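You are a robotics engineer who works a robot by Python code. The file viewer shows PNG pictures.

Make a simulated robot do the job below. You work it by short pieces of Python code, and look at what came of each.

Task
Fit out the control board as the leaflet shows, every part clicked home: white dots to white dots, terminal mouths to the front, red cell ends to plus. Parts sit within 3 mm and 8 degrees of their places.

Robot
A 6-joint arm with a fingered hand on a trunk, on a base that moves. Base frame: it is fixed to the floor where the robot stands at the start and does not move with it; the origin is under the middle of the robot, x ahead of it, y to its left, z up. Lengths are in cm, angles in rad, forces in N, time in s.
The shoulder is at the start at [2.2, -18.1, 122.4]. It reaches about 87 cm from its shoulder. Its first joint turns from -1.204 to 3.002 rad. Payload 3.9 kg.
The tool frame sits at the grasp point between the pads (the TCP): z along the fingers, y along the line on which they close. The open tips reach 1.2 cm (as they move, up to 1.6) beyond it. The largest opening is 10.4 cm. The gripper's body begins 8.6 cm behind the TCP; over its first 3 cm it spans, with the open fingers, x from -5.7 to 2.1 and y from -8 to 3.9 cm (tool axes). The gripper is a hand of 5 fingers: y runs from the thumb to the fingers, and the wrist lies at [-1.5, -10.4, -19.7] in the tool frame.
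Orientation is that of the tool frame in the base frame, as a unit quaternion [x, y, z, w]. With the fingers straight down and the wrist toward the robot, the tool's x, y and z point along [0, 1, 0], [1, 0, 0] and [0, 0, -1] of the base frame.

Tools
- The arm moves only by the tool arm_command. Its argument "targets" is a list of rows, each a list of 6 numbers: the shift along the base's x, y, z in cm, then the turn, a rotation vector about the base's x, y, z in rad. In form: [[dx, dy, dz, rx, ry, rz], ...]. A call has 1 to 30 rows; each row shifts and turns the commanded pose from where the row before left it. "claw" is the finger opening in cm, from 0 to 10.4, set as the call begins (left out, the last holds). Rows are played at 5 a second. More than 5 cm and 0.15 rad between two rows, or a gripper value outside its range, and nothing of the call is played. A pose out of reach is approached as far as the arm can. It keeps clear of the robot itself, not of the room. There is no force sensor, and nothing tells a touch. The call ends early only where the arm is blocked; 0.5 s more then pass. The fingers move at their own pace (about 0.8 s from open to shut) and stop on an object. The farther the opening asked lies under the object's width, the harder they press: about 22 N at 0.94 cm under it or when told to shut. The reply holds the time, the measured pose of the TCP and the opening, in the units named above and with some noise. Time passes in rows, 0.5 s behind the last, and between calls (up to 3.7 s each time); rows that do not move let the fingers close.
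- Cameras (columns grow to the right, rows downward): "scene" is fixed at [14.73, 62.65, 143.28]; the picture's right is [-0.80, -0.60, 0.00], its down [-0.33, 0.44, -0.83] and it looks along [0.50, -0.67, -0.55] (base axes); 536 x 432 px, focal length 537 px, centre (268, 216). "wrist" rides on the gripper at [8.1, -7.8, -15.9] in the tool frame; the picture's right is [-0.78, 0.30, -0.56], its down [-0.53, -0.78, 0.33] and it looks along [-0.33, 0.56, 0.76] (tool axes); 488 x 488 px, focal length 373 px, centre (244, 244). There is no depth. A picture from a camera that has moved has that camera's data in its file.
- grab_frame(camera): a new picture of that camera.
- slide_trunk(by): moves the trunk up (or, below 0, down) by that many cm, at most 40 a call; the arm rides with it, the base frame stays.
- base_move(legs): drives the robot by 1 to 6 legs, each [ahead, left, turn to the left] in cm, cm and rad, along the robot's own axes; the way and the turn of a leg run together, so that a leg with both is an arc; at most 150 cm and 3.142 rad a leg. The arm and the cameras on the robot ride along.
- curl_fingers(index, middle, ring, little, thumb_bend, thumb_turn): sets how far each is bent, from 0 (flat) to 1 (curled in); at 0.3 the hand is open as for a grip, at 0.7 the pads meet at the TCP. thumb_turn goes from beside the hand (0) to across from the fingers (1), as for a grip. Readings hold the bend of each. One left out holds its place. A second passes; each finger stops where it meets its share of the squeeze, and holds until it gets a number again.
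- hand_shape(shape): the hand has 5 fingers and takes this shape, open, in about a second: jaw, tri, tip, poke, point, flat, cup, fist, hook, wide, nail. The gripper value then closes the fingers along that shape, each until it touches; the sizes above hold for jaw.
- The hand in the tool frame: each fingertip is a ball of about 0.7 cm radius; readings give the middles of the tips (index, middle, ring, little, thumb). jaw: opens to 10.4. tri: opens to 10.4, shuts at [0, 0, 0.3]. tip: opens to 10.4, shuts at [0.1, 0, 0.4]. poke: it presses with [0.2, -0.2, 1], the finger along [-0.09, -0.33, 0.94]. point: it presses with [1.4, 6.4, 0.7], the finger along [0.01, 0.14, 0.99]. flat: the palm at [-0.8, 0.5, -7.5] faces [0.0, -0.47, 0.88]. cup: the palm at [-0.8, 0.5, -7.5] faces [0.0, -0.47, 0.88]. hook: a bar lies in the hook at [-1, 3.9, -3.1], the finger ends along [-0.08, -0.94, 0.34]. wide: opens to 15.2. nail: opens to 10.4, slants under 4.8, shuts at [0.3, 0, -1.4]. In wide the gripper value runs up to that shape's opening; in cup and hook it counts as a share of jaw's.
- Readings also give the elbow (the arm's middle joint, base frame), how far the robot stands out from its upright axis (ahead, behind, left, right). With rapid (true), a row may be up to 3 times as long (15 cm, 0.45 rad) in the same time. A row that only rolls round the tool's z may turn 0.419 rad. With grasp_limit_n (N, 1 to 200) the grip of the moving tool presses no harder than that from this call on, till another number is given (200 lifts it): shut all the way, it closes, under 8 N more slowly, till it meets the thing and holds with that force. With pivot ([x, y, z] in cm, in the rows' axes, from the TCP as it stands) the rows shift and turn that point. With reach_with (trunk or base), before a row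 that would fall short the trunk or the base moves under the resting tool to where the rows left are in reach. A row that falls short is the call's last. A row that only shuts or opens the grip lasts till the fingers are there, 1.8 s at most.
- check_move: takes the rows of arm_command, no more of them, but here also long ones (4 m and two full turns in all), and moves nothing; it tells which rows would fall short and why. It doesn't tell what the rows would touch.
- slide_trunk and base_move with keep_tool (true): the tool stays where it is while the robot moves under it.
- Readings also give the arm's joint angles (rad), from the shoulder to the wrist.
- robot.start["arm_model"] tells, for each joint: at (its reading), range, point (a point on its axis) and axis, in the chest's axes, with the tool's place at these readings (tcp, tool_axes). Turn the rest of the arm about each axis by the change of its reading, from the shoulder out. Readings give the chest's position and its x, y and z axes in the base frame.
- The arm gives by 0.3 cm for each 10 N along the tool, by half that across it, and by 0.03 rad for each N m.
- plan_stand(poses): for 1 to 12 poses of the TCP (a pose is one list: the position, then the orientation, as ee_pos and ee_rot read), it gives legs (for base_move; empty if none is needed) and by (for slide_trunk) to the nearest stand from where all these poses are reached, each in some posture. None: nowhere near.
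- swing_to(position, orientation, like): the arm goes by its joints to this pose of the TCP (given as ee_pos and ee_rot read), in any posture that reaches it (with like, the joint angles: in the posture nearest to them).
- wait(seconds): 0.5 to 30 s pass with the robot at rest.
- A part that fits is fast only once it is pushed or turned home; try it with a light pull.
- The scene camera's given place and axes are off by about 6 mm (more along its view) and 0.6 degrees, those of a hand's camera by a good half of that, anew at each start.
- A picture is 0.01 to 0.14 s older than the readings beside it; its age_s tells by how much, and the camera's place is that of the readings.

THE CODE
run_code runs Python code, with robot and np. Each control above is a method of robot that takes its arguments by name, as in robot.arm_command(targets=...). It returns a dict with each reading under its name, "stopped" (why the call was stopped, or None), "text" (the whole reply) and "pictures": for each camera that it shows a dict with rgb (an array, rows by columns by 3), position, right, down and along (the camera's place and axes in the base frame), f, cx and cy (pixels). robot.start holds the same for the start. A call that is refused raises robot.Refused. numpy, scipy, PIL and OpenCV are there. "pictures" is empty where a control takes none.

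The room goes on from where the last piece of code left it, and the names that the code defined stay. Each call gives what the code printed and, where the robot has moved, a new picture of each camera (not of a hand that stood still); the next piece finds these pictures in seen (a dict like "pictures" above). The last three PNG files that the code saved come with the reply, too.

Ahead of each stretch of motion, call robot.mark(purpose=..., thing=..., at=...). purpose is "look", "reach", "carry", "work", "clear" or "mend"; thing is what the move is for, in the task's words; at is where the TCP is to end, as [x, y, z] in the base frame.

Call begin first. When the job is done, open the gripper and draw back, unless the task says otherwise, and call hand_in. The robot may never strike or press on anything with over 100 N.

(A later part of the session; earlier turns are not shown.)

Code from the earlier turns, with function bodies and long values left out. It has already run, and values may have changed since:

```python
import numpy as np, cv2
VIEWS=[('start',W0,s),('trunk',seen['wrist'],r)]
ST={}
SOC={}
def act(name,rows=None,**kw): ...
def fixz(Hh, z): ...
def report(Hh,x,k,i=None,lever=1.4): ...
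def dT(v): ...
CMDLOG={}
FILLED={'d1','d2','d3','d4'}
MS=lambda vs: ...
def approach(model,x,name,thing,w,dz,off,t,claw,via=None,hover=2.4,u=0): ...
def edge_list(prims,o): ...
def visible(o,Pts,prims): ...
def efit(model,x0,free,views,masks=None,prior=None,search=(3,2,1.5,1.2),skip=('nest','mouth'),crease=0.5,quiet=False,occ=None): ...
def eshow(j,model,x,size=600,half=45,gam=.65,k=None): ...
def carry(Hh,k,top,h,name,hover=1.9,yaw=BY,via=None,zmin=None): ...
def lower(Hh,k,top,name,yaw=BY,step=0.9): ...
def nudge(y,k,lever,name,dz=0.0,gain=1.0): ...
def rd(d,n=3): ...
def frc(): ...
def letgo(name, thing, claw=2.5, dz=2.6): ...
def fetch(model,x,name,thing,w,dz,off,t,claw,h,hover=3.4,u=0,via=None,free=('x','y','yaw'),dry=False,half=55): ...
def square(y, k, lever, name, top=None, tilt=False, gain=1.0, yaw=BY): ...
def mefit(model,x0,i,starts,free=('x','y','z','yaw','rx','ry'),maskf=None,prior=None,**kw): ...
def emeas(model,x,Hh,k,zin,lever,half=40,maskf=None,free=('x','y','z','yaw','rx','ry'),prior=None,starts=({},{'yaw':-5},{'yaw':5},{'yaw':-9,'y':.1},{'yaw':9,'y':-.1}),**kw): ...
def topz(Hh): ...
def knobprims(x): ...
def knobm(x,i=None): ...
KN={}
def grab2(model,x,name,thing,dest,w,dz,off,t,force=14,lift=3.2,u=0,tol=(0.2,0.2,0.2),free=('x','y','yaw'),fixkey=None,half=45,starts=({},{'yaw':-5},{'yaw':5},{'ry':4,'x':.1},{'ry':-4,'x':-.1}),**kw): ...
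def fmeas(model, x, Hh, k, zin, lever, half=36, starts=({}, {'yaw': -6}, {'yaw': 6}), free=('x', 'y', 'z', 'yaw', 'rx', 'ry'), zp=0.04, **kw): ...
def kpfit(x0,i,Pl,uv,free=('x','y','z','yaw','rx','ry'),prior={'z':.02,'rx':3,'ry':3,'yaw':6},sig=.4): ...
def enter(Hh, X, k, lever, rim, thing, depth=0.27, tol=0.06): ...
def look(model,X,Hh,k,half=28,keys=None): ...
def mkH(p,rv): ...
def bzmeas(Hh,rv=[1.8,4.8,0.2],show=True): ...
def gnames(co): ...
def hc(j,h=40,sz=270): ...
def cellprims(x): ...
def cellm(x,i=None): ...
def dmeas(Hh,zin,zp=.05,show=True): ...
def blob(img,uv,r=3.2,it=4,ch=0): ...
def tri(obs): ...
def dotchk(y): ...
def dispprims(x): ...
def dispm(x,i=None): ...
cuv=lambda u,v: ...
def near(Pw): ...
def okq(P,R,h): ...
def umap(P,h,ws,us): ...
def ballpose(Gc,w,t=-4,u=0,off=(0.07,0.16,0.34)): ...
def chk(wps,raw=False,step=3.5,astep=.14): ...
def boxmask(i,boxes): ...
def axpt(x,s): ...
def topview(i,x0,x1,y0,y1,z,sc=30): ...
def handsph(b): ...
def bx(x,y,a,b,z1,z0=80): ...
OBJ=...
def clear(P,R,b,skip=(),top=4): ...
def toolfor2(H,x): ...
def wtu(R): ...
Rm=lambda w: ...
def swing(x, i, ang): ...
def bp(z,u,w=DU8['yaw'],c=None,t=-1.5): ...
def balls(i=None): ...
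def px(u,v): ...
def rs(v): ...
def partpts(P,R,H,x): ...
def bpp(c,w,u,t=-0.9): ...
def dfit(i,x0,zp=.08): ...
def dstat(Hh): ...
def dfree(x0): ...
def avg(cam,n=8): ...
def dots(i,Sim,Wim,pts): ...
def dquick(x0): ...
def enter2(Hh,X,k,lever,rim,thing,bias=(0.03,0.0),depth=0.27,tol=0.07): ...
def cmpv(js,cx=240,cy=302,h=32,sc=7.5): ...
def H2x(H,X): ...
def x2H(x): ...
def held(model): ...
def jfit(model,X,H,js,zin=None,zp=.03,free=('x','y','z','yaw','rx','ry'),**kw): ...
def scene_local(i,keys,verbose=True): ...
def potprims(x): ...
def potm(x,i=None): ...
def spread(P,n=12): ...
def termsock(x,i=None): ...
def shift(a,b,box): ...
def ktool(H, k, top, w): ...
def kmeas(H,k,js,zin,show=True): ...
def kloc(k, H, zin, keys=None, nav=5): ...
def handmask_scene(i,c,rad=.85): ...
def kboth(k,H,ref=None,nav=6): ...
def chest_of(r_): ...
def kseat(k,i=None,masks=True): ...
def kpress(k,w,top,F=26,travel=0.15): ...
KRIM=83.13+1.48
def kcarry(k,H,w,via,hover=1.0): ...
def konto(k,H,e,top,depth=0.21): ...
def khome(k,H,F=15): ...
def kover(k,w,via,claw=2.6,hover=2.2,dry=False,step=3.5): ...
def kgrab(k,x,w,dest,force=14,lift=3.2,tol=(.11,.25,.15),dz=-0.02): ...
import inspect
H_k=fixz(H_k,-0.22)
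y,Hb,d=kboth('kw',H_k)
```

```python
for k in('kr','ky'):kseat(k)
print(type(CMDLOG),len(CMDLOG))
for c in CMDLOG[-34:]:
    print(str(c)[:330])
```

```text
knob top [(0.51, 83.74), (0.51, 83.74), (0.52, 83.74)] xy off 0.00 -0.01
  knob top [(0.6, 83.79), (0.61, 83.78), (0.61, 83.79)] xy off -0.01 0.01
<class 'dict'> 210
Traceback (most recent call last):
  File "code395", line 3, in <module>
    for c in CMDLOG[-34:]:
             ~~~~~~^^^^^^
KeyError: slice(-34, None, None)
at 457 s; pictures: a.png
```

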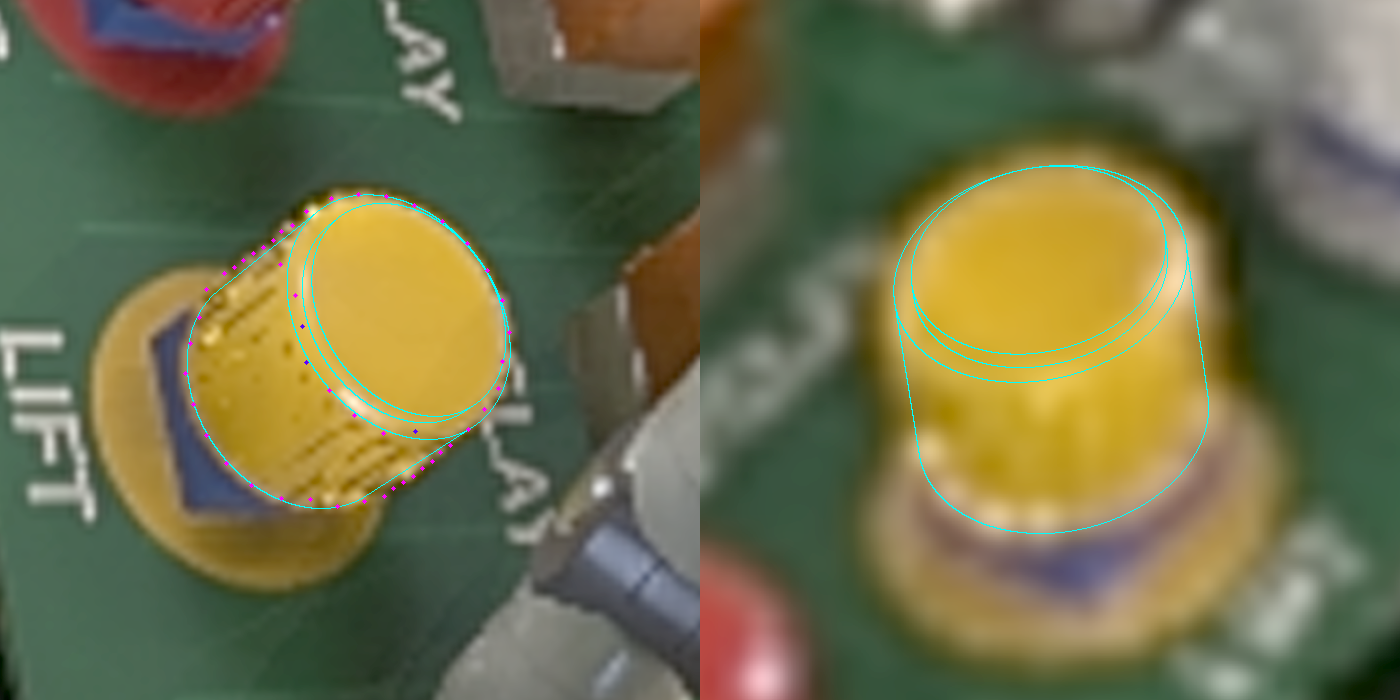

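```python
print(KN['kb'],KN['kw'])
print([ (k,v) for k,v in OBJ.items() if k in('kr','ky','kw','kb')])
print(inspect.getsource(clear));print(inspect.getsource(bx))
for j in range(250,261):
    print(j,VIEWS[j] if not isinstance(VIEWS[j],dict) else {k:(np.round(v,2) if isinstance(v,(np.ndarray,float)) and np.size(v)<4 else '') for k,v in VIEWS[j].items()}) if j in VIEWS or isinstance(VIEWS,list) else None
```

```text
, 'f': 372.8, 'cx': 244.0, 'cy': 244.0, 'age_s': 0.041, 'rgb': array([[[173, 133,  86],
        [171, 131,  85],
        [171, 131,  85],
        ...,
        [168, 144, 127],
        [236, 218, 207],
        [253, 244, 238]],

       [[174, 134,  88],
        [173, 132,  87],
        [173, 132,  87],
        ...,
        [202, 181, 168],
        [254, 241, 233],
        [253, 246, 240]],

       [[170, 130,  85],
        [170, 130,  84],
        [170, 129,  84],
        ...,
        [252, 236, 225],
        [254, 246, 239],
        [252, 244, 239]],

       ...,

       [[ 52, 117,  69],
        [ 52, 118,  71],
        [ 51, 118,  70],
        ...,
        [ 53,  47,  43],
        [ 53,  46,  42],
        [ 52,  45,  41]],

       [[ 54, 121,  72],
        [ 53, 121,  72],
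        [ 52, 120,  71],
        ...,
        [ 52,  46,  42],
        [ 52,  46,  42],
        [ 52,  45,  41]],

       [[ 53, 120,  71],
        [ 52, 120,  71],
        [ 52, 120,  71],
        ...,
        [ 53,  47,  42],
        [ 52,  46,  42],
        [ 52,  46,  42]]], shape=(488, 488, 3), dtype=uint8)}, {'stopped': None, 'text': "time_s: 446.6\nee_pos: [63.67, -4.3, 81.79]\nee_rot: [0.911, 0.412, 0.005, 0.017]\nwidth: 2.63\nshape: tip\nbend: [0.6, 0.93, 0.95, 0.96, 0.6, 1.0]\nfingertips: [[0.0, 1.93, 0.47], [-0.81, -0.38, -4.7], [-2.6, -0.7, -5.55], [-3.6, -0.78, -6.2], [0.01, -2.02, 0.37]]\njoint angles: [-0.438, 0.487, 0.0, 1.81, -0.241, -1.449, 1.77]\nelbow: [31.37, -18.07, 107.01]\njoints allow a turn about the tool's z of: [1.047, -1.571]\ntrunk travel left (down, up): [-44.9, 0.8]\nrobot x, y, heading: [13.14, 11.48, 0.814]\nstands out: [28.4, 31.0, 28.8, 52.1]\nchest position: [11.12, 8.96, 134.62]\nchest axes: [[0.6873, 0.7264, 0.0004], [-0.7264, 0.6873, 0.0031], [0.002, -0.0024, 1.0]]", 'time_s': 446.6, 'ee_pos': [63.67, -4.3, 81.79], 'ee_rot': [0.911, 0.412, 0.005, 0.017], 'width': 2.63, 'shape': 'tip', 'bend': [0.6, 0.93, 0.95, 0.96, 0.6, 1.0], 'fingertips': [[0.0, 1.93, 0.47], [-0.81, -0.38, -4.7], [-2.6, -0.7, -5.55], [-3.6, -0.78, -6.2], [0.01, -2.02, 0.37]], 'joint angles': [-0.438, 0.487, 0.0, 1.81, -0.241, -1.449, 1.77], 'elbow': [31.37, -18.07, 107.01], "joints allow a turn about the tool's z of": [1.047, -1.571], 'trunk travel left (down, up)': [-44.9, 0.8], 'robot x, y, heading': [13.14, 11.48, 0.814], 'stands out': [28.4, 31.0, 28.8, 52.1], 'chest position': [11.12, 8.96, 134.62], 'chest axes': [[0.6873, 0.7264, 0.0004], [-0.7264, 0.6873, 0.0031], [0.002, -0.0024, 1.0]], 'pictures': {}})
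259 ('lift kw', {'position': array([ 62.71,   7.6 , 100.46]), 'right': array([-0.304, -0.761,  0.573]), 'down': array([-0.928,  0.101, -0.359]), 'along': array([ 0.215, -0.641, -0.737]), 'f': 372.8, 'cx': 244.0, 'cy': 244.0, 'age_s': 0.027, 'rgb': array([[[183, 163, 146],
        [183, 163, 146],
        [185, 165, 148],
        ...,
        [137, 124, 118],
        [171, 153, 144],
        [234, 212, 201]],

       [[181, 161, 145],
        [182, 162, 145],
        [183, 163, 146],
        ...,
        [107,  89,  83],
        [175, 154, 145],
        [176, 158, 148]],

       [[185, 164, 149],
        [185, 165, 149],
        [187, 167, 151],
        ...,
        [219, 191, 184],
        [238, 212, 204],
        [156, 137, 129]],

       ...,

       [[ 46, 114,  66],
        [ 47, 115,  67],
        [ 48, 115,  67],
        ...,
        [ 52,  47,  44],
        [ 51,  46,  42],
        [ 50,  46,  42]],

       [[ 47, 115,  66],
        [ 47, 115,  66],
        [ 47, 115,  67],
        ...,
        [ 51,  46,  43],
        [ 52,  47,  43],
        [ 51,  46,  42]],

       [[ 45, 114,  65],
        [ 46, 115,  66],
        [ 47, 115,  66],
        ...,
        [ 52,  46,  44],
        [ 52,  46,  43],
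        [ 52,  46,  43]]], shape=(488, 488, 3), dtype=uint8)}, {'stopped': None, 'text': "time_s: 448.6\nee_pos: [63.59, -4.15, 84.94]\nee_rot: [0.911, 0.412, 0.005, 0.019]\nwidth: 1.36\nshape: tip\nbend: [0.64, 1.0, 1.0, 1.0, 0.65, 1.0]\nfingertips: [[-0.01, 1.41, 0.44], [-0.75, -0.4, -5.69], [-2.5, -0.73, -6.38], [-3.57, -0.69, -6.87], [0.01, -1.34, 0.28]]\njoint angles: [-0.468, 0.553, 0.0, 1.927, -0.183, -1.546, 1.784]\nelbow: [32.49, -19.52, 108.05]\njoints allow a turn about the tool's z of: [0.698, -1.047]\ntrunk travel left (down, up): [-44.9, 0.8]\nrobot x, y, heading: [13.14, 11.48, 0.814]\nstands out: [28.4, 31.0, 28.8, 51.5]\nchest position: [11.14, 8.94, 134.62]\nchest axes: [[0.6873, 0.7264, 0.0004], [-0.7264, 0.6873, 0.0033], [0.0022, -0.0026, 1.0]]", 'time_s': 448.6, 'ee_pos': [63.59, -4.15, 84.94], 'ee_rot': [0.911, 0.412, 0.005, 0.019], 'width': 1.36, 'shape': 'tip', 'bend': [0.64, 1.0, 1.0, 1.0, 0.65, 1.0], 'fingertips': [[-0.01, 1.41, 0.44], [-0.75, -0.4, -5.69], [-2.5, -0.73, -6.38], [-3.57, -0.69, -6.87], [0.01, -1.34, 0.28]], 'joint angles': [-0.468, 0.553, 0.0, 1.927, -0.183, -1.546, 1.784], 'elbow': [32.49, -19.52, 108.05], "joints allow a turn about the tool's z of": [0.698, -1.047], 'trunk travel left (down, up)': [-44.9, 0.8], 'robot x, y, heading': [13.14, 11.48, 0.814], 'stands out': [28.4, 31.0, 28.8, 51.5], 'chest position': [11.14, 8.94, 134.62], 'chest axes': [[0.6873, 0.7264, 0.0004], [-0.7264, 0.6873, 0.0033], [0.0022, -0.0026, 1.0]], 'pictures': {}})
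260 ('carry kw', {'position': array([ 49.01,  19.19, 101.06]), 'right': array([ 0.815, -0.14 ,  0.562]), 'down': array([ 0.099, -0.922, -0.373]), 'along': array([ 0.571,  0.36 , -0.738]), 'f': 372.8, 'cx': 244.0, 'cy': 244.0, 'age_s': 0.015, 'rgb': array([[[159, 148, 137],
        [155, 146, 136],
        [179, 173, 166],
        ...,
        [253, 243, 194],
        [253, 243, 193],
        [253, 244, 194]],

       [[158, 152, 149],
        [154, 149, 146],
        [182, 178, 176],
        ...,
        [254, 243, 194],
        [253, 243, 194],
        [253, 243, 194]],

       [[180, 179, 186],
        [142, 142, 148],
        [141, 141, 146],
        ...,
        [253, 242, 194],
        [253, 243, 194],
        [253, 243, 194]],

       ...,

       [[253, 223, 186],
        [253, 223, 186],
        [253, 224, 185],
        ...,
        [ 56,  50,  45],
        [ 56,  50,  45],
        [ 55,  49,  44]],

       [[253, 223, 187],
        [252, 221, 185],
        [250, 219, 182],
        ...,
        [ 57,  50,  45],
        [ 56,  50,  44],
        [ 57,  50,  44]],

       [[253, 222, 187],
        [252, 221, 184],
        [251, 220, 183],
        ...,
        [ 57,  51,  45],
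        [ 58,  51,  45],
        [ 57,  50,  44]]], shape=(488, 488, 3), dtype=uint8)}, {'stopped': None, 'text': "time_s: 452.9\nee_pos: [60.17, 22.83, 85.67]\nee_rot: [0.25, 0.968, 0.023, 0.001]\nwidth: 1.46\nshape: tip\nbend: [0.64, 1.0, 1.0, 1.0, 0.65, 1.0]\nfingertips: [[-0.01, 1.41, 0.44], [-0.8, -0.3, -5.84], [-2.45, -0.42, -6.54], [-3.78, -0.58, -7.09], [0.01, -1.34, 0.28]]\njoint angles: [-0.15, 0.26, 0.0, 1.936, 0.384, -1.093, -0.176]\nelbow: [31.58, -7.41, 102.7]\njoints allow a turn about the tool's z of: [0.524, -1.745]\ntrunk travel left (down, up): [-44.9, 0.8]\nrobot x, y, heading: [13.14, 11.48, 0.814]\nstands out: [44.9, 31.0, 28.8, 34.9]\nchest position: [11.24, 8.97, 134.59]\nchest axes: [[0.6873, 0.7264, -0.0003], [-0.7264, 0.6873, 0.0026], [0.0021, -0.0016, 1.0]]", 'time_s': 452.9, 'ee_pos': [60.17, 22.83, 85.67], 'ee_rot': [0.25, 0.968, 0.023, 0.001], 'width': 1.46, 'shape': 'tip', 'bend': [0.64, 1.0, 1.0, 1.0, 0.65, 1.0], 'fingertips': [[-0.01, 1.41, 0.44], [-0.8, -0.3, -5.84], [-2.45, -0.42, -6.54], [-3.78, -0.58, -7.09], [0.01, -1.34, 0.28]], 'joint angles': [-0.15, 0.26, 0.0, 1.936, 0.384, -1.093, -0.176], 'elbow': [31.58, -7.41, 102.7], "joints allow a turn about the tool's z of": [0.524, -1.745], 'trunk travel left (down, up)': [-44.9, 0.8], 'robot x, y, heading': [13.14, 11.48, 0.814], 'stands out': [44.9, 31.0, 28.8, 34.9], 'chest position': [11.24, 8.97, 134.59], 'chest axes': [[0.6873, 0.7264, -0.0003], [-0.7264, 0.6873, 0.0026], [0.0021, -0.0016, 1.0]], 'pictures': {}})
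at 457 s; pictures: none, as the robot has not moved
```

```python
print(rd(KN['kb']))
print({k:str(v)[:200] for k,v in OBJ.items() if k in('kr','ky','kw','kb')})
via=[((62.6,11.0,86.6),38),((63.6,-8.0,86.0),-28)]
via=[(np.array(p),w) for p,w in via]
kover('kb',-60,via,claw=2.45,dry=True)
```

```text
{'x': 64.44, 'y': -18.606, 'z': 81.94, 'yaw': 0, 'rx': 0, 'ry': 0, 'r': 0.905, 'hb': 1.48, 'ch': 0.12, 'cost': 0.523}
{'kr': "('box', array([62.393, 24.58 , 81.9  ]), array([0.9, 0.9, 1.9]))", 'ky': "('box', array([62.371, 20.777, 81.9  ]), array([0.9, 0.9, 1.9]))", 'kw': "('box', array([ 63.  , -11.03,  80.95]), array([0.9 , 0.9 , 0.95]))", 'kb': "('box', array([ 64.43, -18.61,  80.95]), array([0.9 , 0.9 , 0.95]))"}
rows 16 sig 0.24 lim 0.49 body 0.21 maxstep 0.20 end [-0.523  0.721  1.738  0.019 -1.445  2.048]
(16, 'every row is in reach')
at 457 s; pictures: scene, wrist
```

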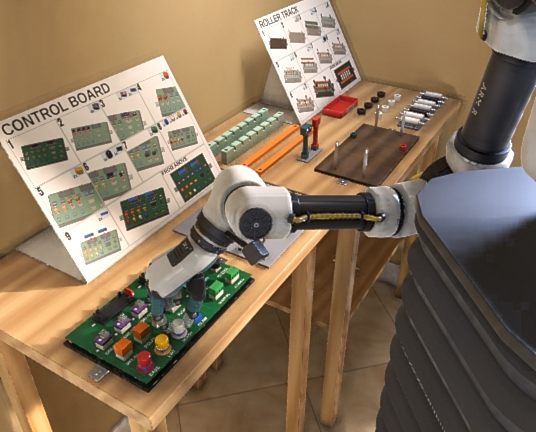

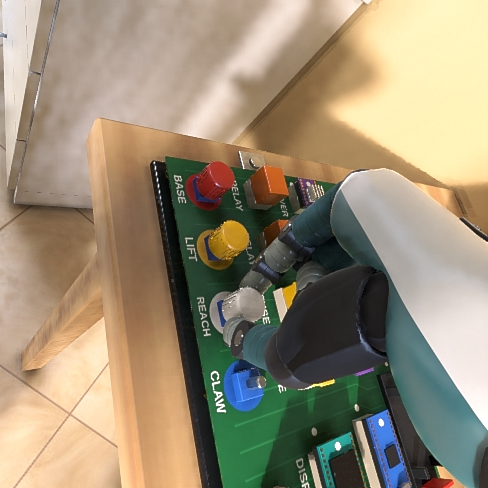

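```python
robot.mark(purpose='clear',thing='white knob',at=(ST['p']+[0,0,2.9]).tolist())
r=act('off kw',[[0,0,.12,0,0,0],[0,0,.1,0,0,0],[0,0,.45,0,0,0],[0,0,1.0,0,0,0],[0,0,1.2,0,0,0]],claw=2.3)
FILLED.add('kw');OBJ['kw']=bx(SOC['kw']['x'],SOC['kw']['y'],.9,.9,83.8)
for k in('kr','ky','kw'):kseat(k)
```

```text
loc [0, 8, 0, 0] med 0.13 out 0 [-0.037 -0.091  0.053] [-0.6  0.7 -0.7]
off kw #265 t 458.6 T-tcp [62.488 16.909 85.97 ] err [ 0.24  -0.088  0.86 ] rot [ 1.71 -2.1  55.03] w 2.58 idx [0.   1.69 0.31] th [-0.02 -1.92  0.29] stop None
  knob top [(0.47, 83.77), (0.48, 83.76), (0.48, 83.77)] xy off 0.00 -0.00
  knob top [(0.44, 83.78), (0.45, 83.77), (0.45, 83.78)] xy off -0.00 -0.00
  knob top [(0.43, 83.74), (0.43, 83.74), (0.45, 83.74)] xy off -0.00 0.01
at 459 s; pictures: scene, wrist, a.png
```

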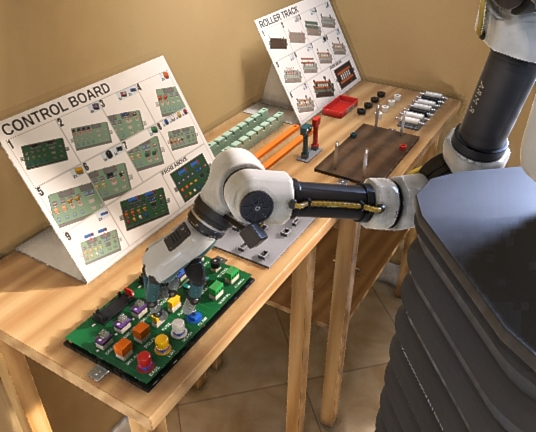

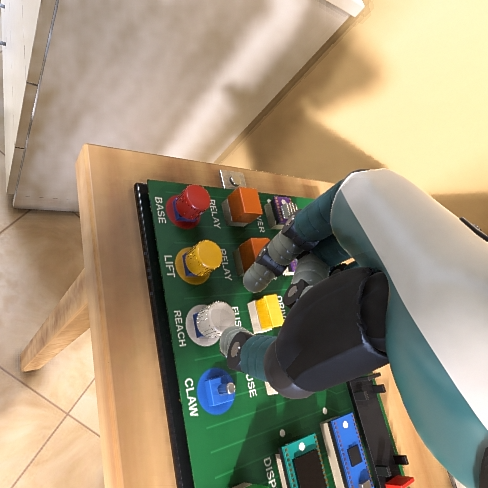

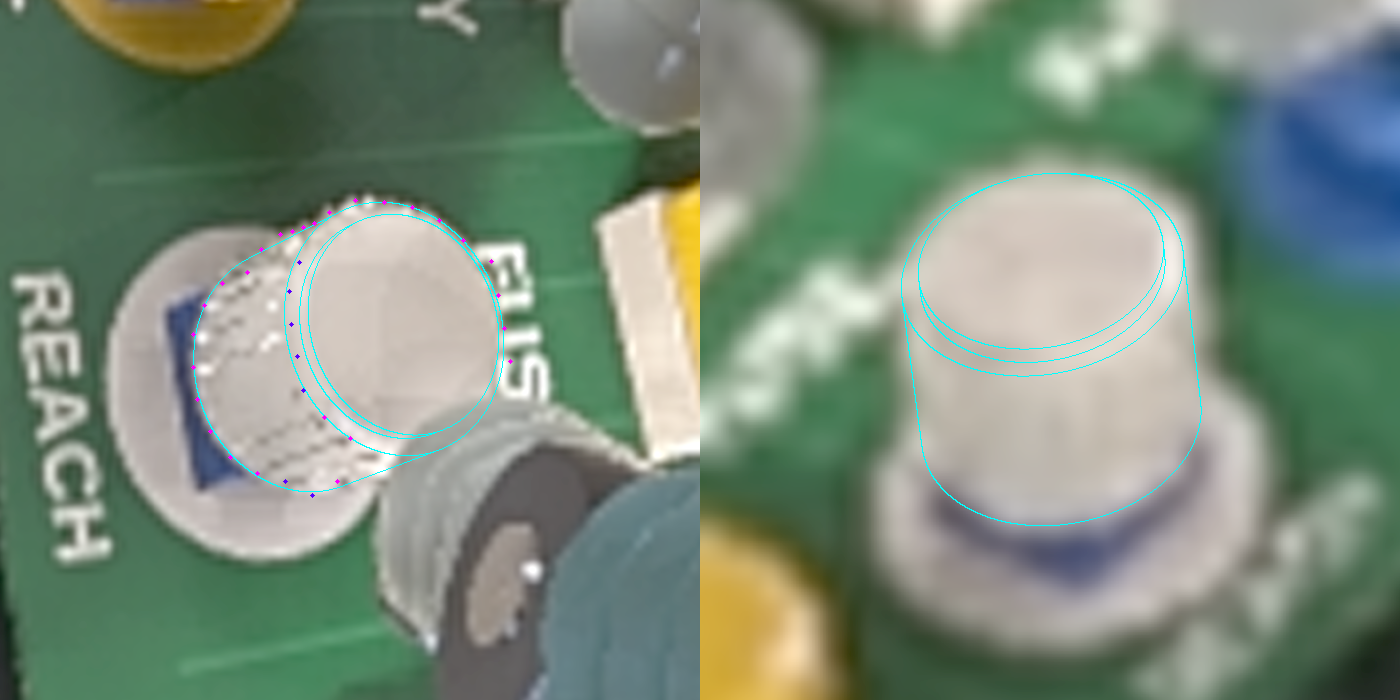

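```python
kb_=kover('kb',-60,via,claw=2.3)
print(rd(kb_))
```

```text
rows 17 sig 0.24 lim 0.49 body 0.23 maxstep 0.17 end [-0.522  0.717  1.736  0.015 -1.443  2.047]
(17, 'every row is in reach')
  loc [0, 0, 0, 3] med 0.13 out 0 [0.069 0.035 0.027] [ 0.2 -0.7 -1. ]
over kb #266 t 462.7 T-tcp [ 64.441 -18.444  84.026] err [ 0.29  -0.093  0.772] rot [ -1.54  -2.73 -59.69] w 2.58 idx [0.   1.69 0.31] th [-0.02 -1.92  0.29] stop None
  E: x=64.432(0.01) y=-18.576(0.01) cost 0.16 n 31
x=64.433 y=-18.576 rms 5.8 [266]
[0.0, 1.69, 0.31] [-0.02, -1.92, 0.29]
{'x': 64.433, 'y': -18.576, 'z': 81.94, 'yaw': 0, 'rx': 0, 'ry': 0, 'r': 0.905, 'hb': 1.48, 'ch': 0.12, 'cost': 0.157}
at 463 s; pictures: scene, wrist, a.png
```

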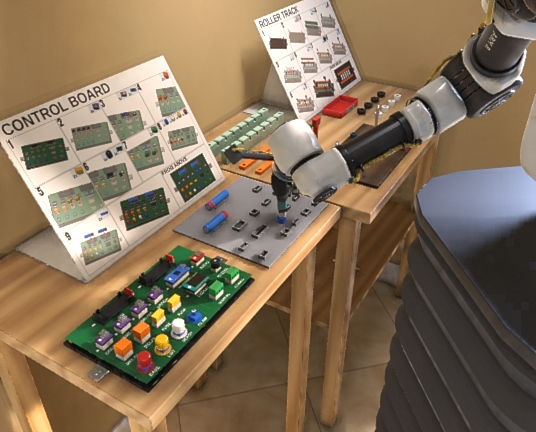

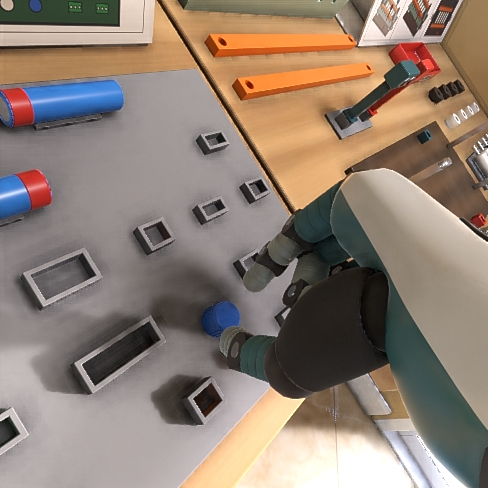

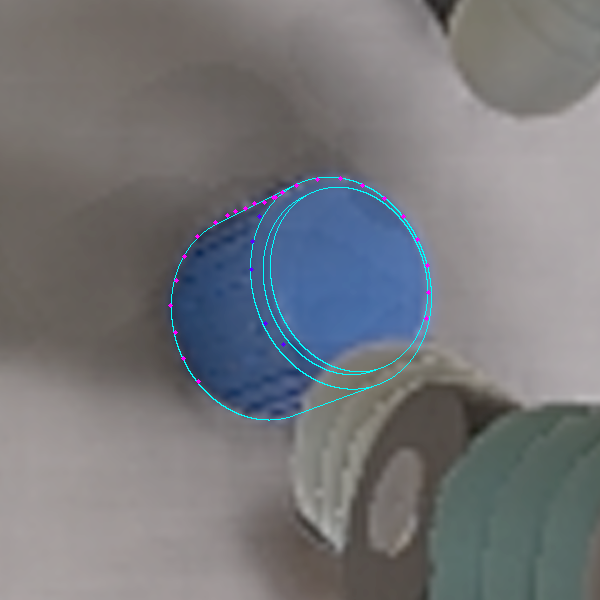

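```python
src=inspect.getsource(kgrab).replace("def kgrab(k,x,w,dest,","def kgrab2(k,x,w,dest,claw=2.65,").replace("'at '+k,step=1.1,extra=1)","'at '+k,step=1.1,extra=1,claw=claw)")
exec(src)
KN['kb']=dict(KN['kb'],x=kb_['x'],y=kb_['y'])
H_k,H_k0=kgrab2('kb',kb_,-60,np.array([SOC['kb']['x'],SOC['kb']['y'],83.6]))
print(H_k[0],H_k0[0])
```

```text
loc [0, 0, 0, 3] med 0.21 out 0 [0.113 0.072 0.049] [ 0.2 -1.  -1.3]
at kb #267 t 463.6 T-tcp [ 64.353 -18.218  81.929] err [0.261 0.098 0.787] rot [ -0.92  -1.85 -60.02] w 2.85 idx [0.01 2.04 0.28] th [-0.08 -2.12  0.31] stop None
  E: x=64.437(0.01) y=-18.591(0.01) cost 0.31 n 40
  grasp error in tool axes [-0.073  0.195  0.022] got [-0.113  0.366  0.002] ez 0.79
  loc [0, 0, 0, 3] med 0.14 out 0 [ 0.091 -0.008  0.056] [-0.6 -1.  -0.7]
lift kb #268 t 465.8 T-tcp [ 64.262 -18.284  84.997] err [0.17  0.032 0.655] rot [ -0.87  -1.87 -60.06] w 1.75 idx [0.14 1.41 0.28] th [ 0.09 -1.32  0.24] stop None
  costs [0.25, 0.26, 0.26, 0.26, 0.26, 0.27] in hand {'x': -0.085, 'y': 0.2, 'z': 0.007, 'rx': -2.468, 'ry': 0.959} as grasped {'x': -0.113, 'y': 0.366, 'z': 0.002, 'rx': -0.126, 'ry': 1.969}
   1.75 [0.14, 1.41, 0.28] [0.09, -1.32, 0.24]
[-0.085  0.2    0.007] [-0.113  0.366  0.002]
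at 466 s; pictures: scene, wrist, a.png
```

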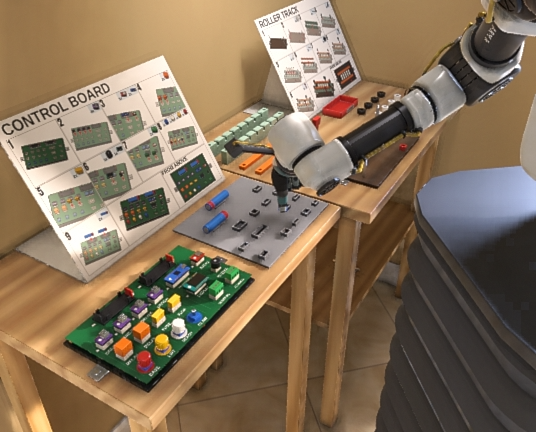

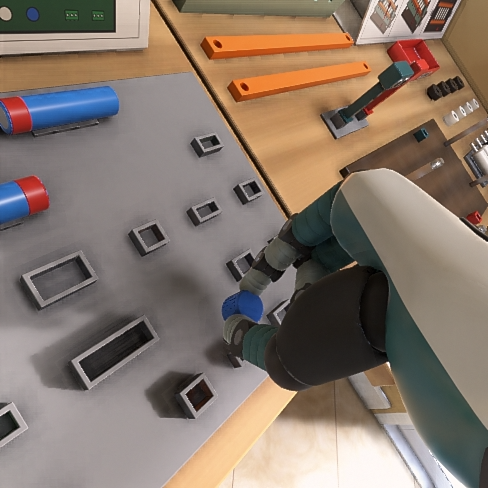

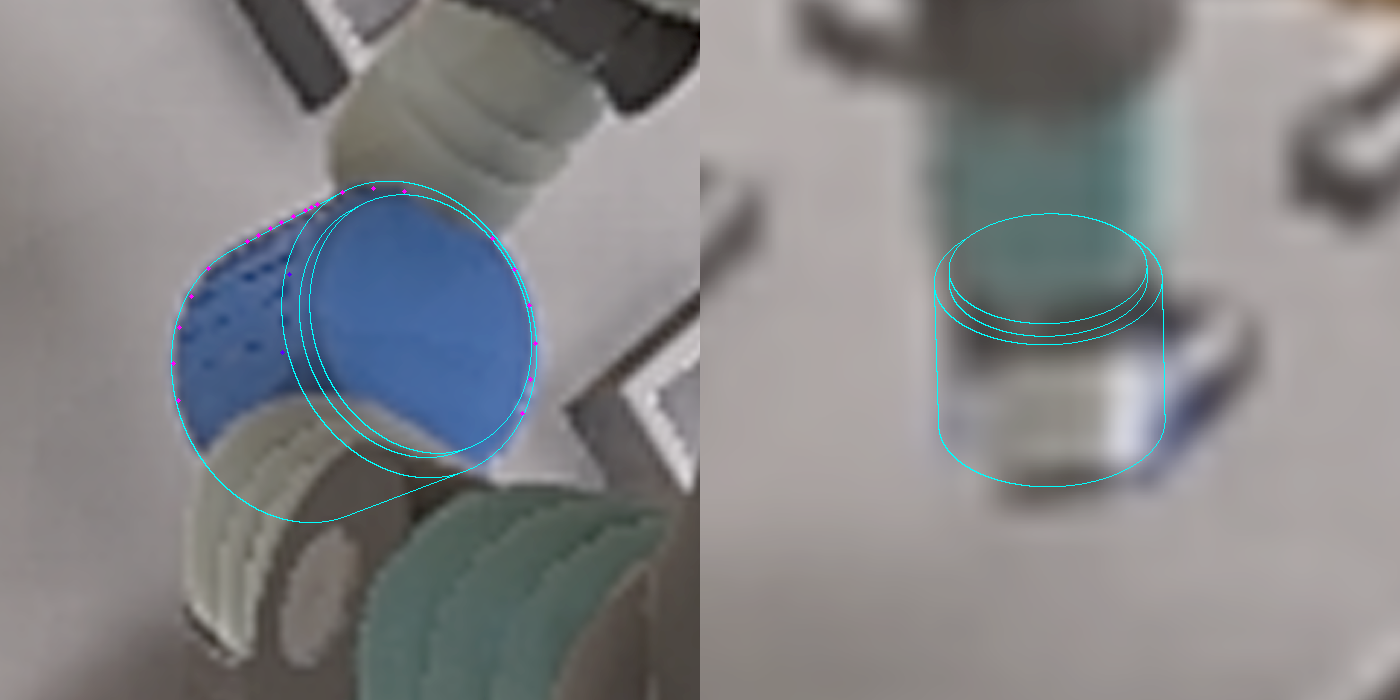

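```python
Hfit=H_k
H_k=(H_k[0],H_k0[1])
via=[(np.array([63.9,-11.0,86.2]),-42),(np.array([62.9,4.0,86.9]),18)]
Pn=ktool(H_k,'kb',KRIM,45);print(Pn[0],wtu(Pn[1]))
for w in(35,45,55):
    Pn=ktool(H_k,'kb',KRIM,w);print(w,clear(Pn[0]-[0,0,.85],Pn[1],1.9,skip=('kb','board'),top=3))
H_k,Hb=kcarry('kb',H_k,50,via)
```

```text
[62.126 13.099 84.61 ] {'w': np.float64(45.0), 'u': np.float64(0.1), 't': np.float64(-2.0)}
35 [(1.04, 'kw', 'indexT'), (1.26, 'f2', 'indexT'), (1.62, 'f1', 'indexT')]
45 [(0.73, 'kw', 'indexT'), (1.55, 'f2', 'indexT'), (1.71, 'f1', 'indexT')]
55 [(0.48, 'kw', 'indexT'), (1.88, 'f2', 'indexT'), (1.9, 'f1', 'indexT')]
[62.133 13.082 84.61 ] {'w': np.float64(50.0), 'u': np.float64(0.1), 't': np.float64(-2.0)} [(0.6, 'kw', 'indexT'), (1.71, 'f2', 'indexT'), (1.79, 'f1', 'indexT')]
(16, 'every row is in reach')
rows 16 sig 0.21 lim 0.47 body 0.31 maxstep 0.17 end [-0.228  0.331  1.969  0.355 -1.041 -0.042]
  loc [0, 13, 0, 0] med 0.15 out 0 [-0.059 -0.03   0.029] [-0.7  0.3  0.3]
carry kb #269 t 469.9 T-tcp [62.294 13.165 85.855] err [0.331 0.115 0.9  ] rot [ 2.14 -1.72 49.85] w 1.76 idx [0.14 1.41 0.28] th [ 0.09 -1.32  0.24] stop None
  costs [0.23, 0.24, 0.24, 0.24, 0.24] in hand {'x': -0.096, 'y': 0.221, 'z': 0.007, 'rx': -0.688, 'ry': 1.789}
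  part at 62.510 13.272 85.855  tip off 0.183 0.111  rx 0.5 ry -0.6 yaw 49.9
   1.76 [0.14, 1.41, 0.28] [0.09, -1.32, 0.24] F 0.0
  pots seen shifted by [[-0.01, 0.0, 160.0]] -> tip off [0.19  0.107] top 85.86
  E: x=62.487(0.05) y=13.266(0.02) z=85.901(0.05) rx=0.537(1.30) ry=-0.339(1.80) cost 0.25 n 39
  both: top 85.90 (was 85.86) tip off [0.168 0.099] rx 0.5 ry -0.3
  in hand (both) [-0.074  0.202 -0.039]
at 470 s; pictures: scene, wrist, a.png
```

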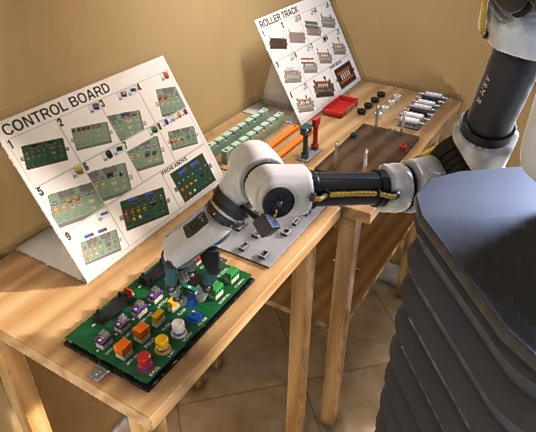

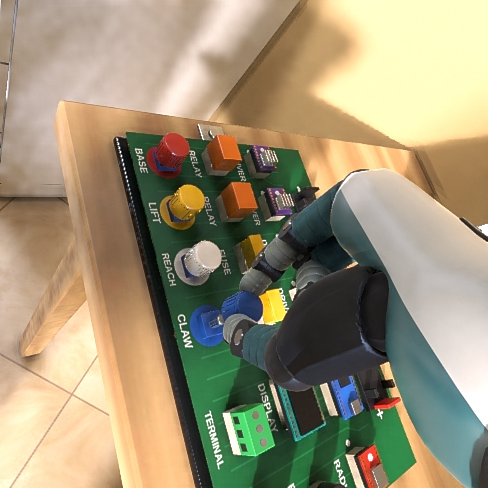

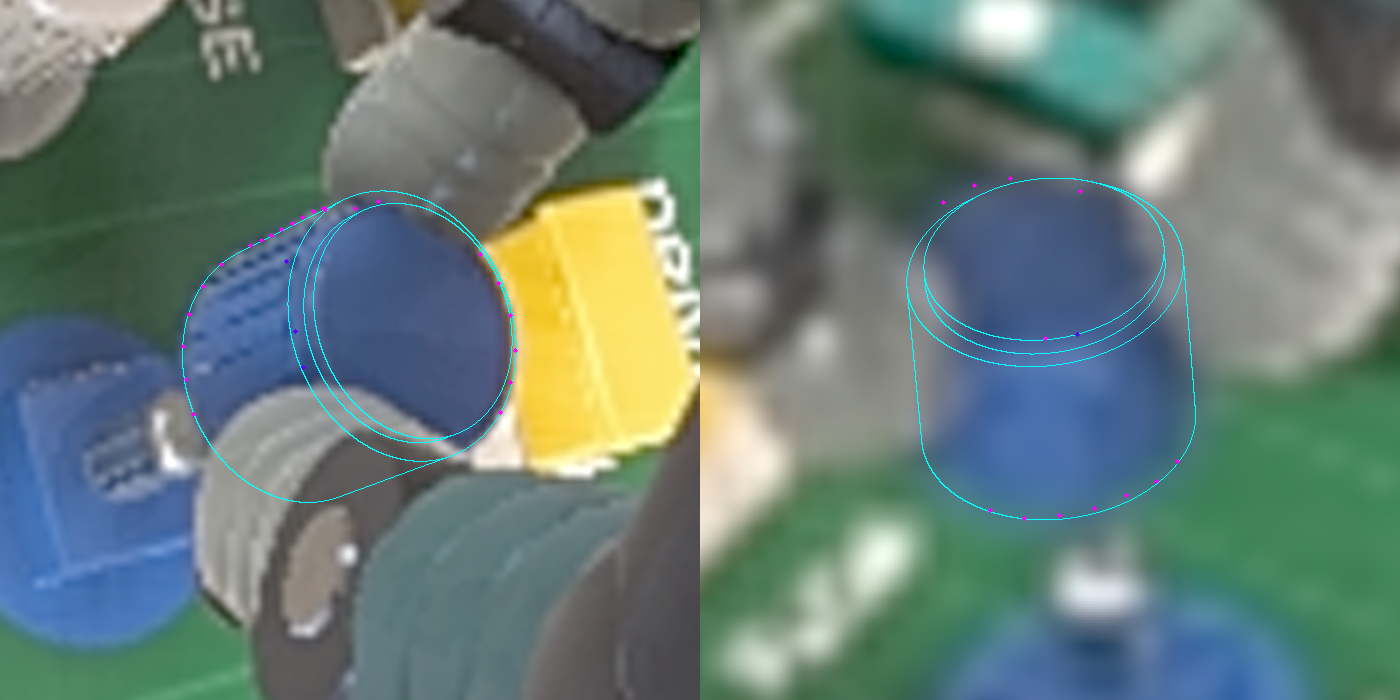

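```python
H_k=fixz(H_k,-0.02)
act('lower kb',[dT([-0.1,-0.04,-0.53]),dT([-0.1,-0.04,-0.45]),[0.]*6])
ST['ez']=ST['p'][2]-ST['cp'][2]
y,Hb,d=kboth('kb',H_k);print(Hb[0],ST['p']-ST['cp'])
```

```text
loc [0, 12, 0, 0] med 0.13 out 0 [-0.01  -0.07   0.013] [-0.7  0.4 -0.3]
lower kb #270 t 470.6 T-tcp [62.021 12.851 84.879] err [ 0.257 -0.119  0.904] rot [ 2.13 -1.77 49.86] w 1.76 idx [0.14 1.41 0.28] th [ 0.09 -1.32  0.24] stop None
  pots seen shifted by [[-0.01, -0.0, 114.0]] -> tip off [-0.102 -0.204] top 84.91
  E: x=62.191(0.06) y=12.958(0.02) z=85.014(0.06) rx=0.606(1.27) ry=-0.160(1.73) cost 0.22 n 36
  both: top 85.01 (was 84.91) tip off [-0.133 -0.207] rx 0.6 ry -0.2
[-0.054  0.192 -0.128] [ 0.268 -0.091  0.904]
at 471 s; pictures: scene, wrist, a.png
```

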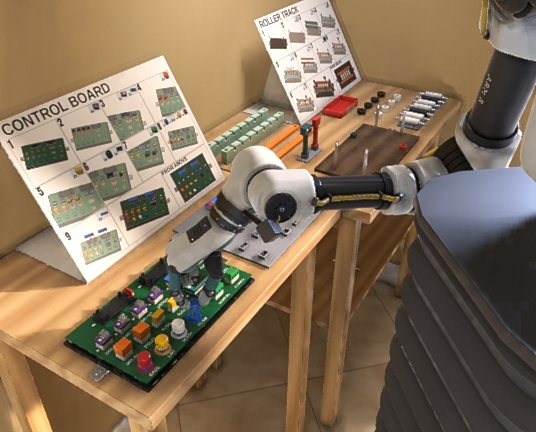

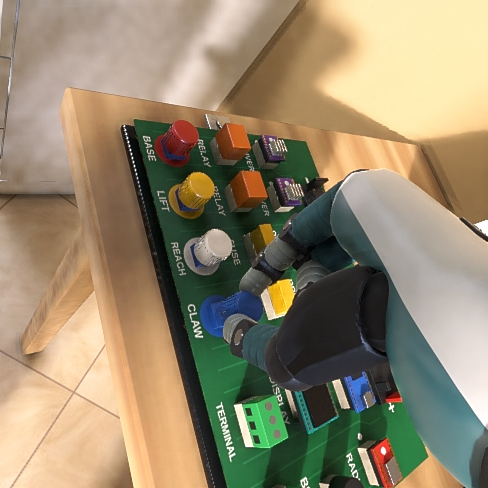

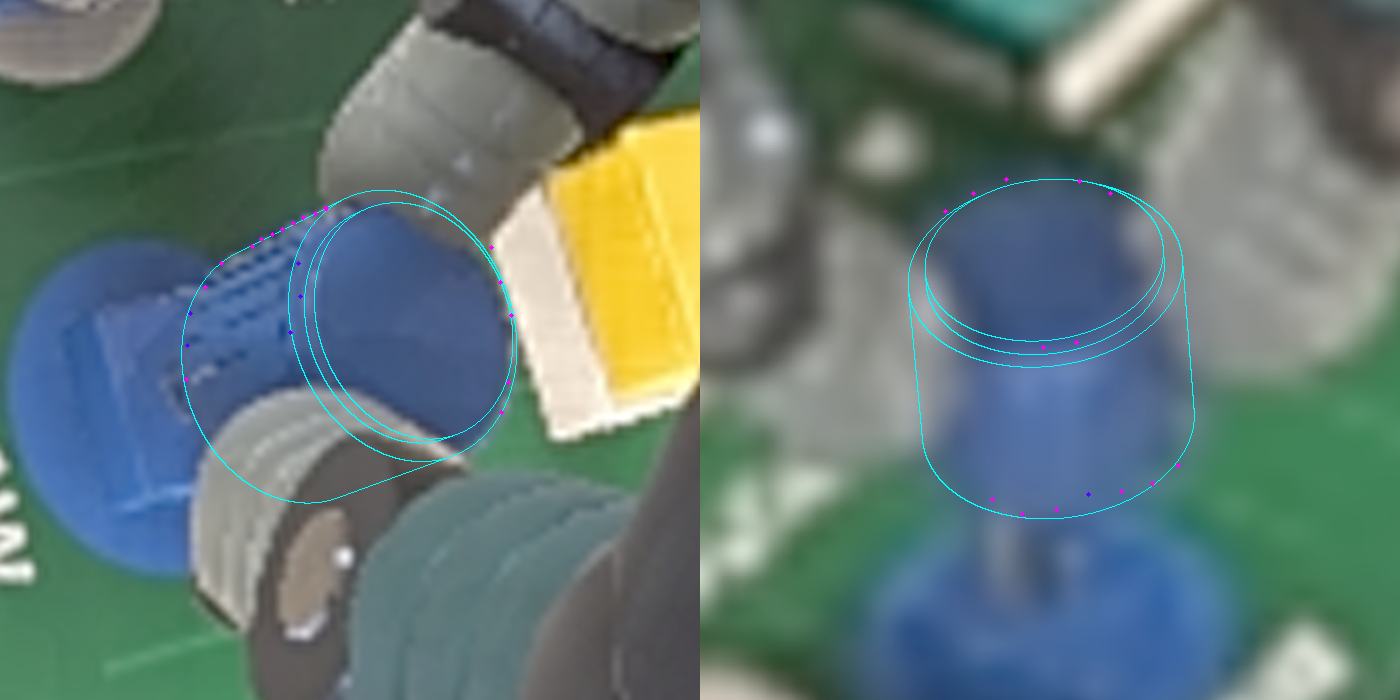

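```python
act('centre kb',[dT([0.07,0.21,-0.15]),[0.]*6])
ST['ez']=ST['p'][2]-ST['cp'][2]
y,Hb,d=kboth('kb',H_k);print(Hb[0],ST['p']-ST['cp'])
```

```text
loc [0, 12, 0, 0] med 0.15 out 0 [-0.02  -0.086  0.061] [-0.8  0.1 -1.4]
centre kb #271 t 471.2 T-tcp [62.055 13.141 84.738] err [ 0.222 -0.039  0.912] rot [ 2.18 -1.67 49.85] w 1.76 idx [0.14 1.41 0.28] th [ 0.09 -1.32  0.24] stop None
  pots seen shifted by [[-0.0, 0.0, 90.0]] -> tip off [-0.073  0.082] top 84.76
  E: x=62.246(0.07) y=13.255(0.03) z=84.906(0.07) rx=0.675(1.32) ry=-0.247(1.86) cost 0.28 n 38
  both: top 84.91 (was 84.76) tip off [-0.075  0.092] rx 0.7 ry -0.2
[-0.063  0.216 -0.161] [ 0.225 -0.016  0.912]
at 471 s; pictures: scene, wrist, a.png
```

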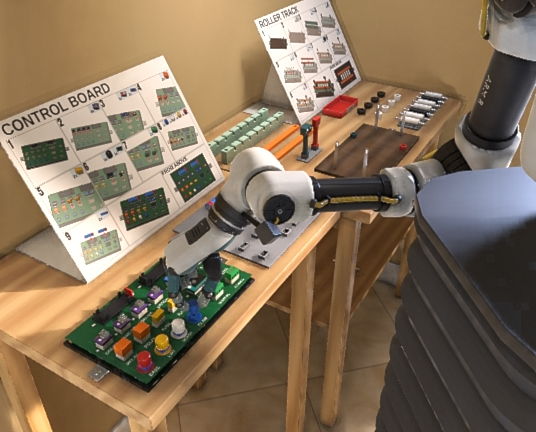

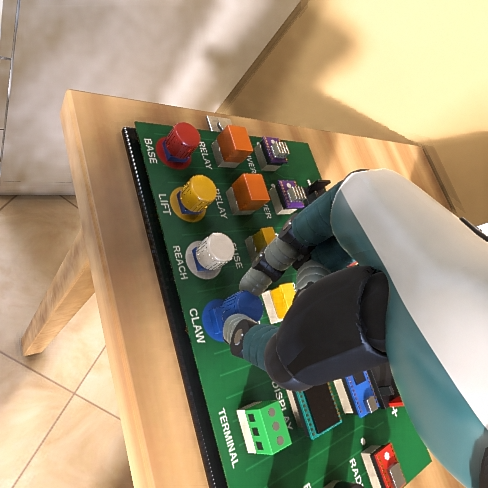

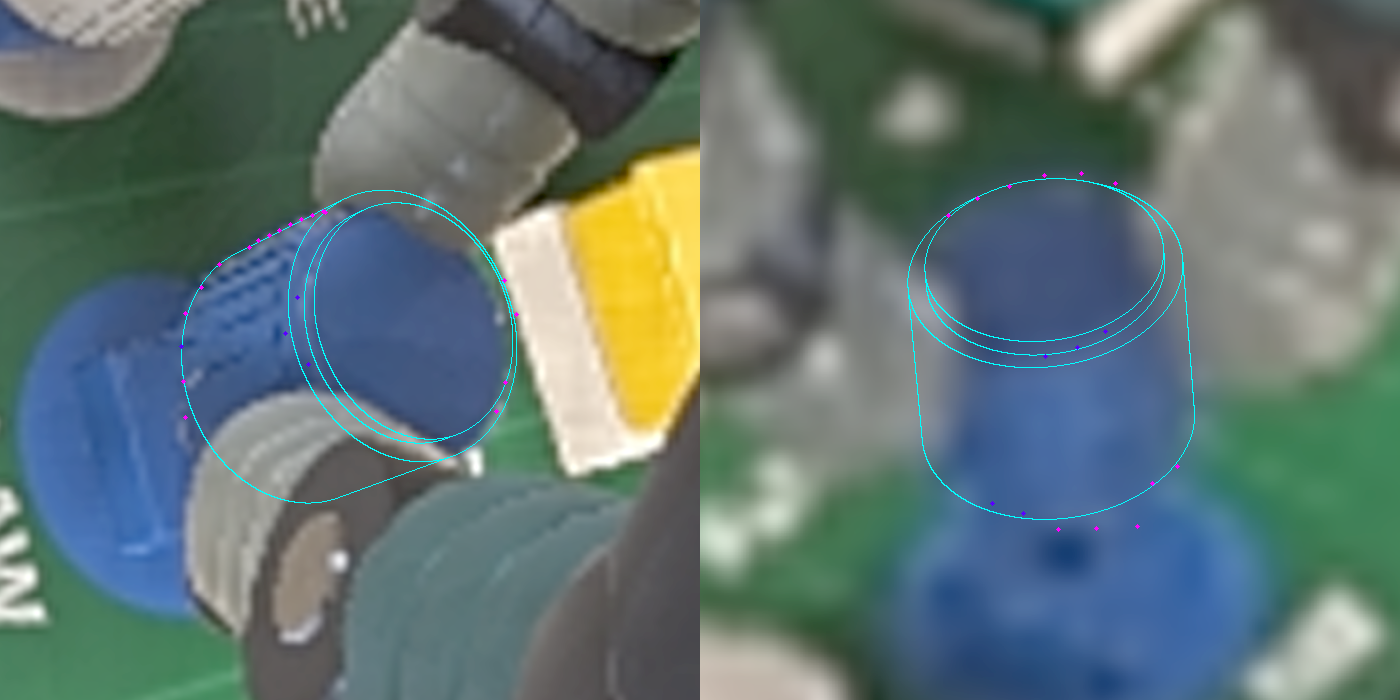

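```python
y=konto('kb',H_k,np.array([-0.04,0.0]),84.78)
```

```text
loc [0, 10, 0, 0] med 0.14 out 1 [-0.085 -0.038  0.015] [-0.7 -0.5  0.2]
onto shaft #272 t 472.2 T-tcp [62.123 13.06  84.264] err [ 0.25  -0.12   0.819] rot [ 2.18 -1.7  49.84] w 1.76 idx [0.14 1.41 0.28] th [ 0.09 -1.32  0.24] stop None
  pots seen shifted by [[-0.0, 0.01, 88.0]] -> tip off [-0.008 -0.002] top 84.29
  E: x=62.242(0.07) y=13.122(0.02) z=84.408(0.08) rx=2.283(1.31) ry=0.019(1.84) cost 0.35 n 38
  both: top 84.41 (was 84.29) tip off [-0.086 -0.   ] rx 2.3 ry 0.0
   [-0.043  0.133 -0.14 ] [0.14, 1.41, 0.28] [0.09, -1.32, 0.24] F -3.1
at 472 s; pictures: scene, wrist, b.png, a.png
```

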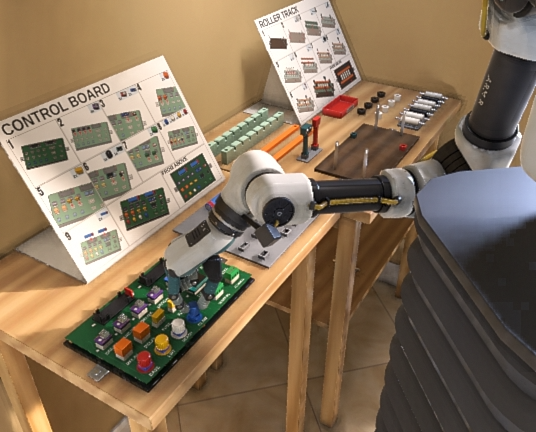

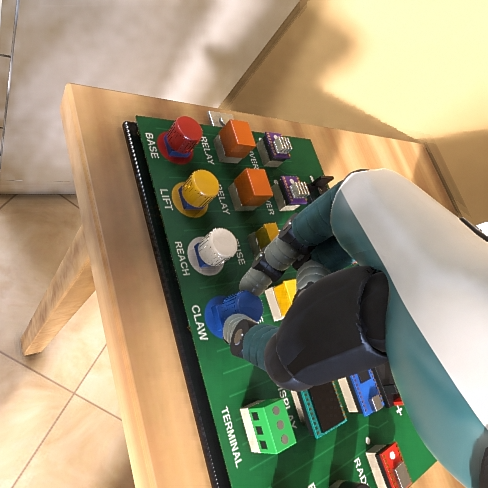

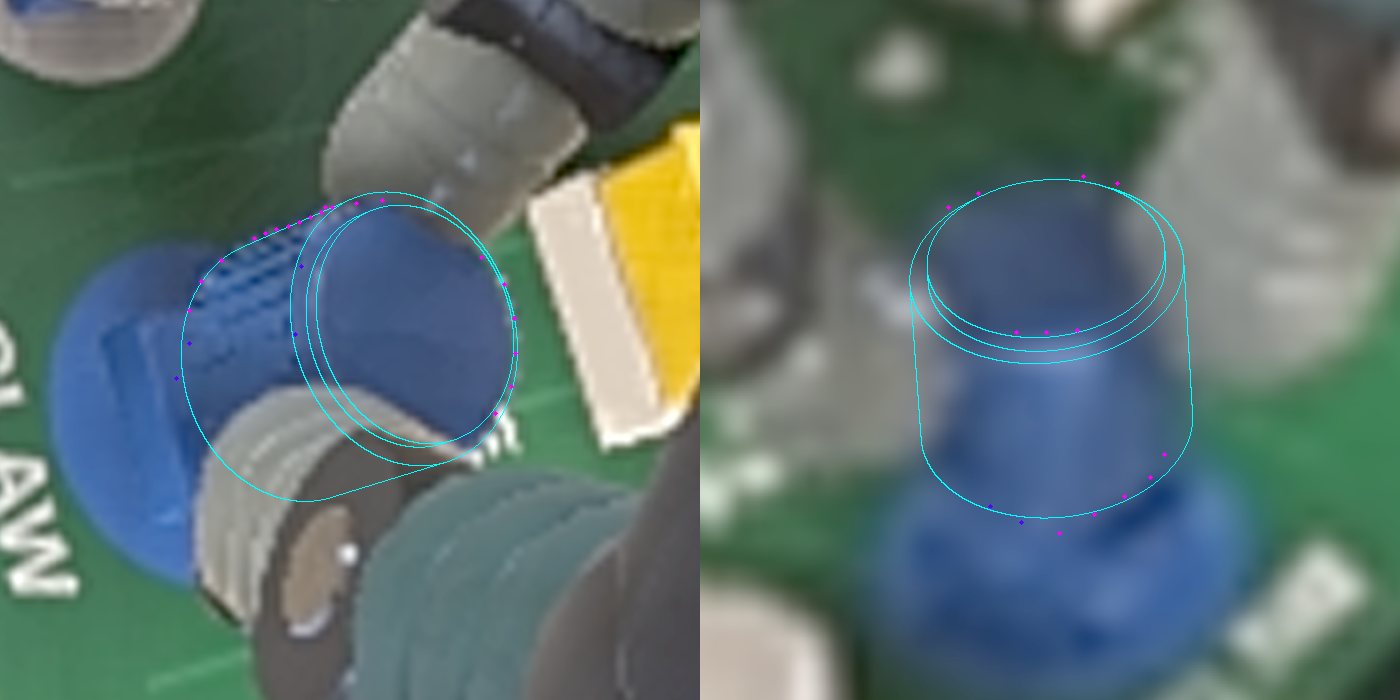

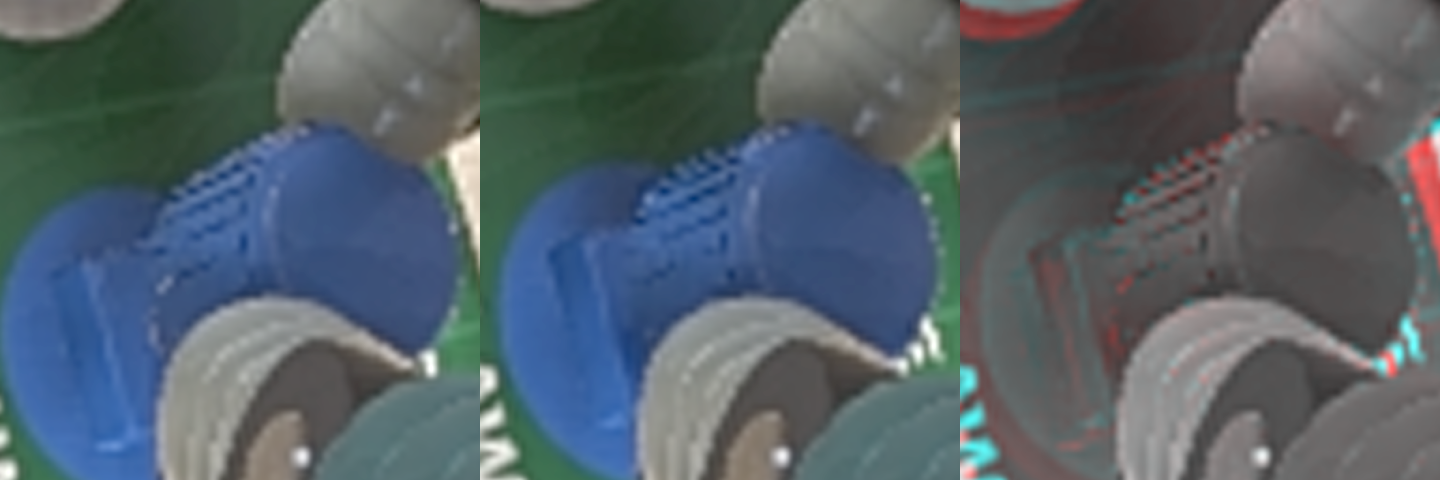

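```python
ST['ez']=0.84;H_k=fixz(H_k,-0.06)
y=khome('kb',H_k,F=14)
```

```text
loc [0, 10, 0, 0] med 0.14 out 1 [-0.079 -0.068  0.029] [-1.7 -0.9 -0.4]
on shaft #273 t 472.8 T-tcp [62.185 12.985 84.033] err [ 0.312 -0.195  0.798] rot [ 2.19 -1.71 49.83] w 1.61 idx [0.14 1.41 0.28] th [ 0.15 -1.31  0.19] stop None
  F -1.4 top 84.10
  loc [0, 10, 0, 0] med 0.16 out 0 [-0.029 -0.051  0.046] [-1.3 -1.  -0.9]
push #274 t 473.9 T-tcp [62.151 13.06  83.615] err [ 0.278 -0.12   1.209] rot [ 2.23 -2.02 49.88] w 1.66 idx [0.14 1.41 0.28] th [ 0.15 -1.31  0.19] stop None
  F 12.3 top(hand) 83.68 1.66 [0.14, 1.41, 0.28] [0.15, -1.31, 0.19]
  knob top [(0.56, 83.68), (0.58, 83.68), (0.79, 83.86)] xy off -0.00 0.02
at 474 s; pictures: scene, wrist, a.png
```

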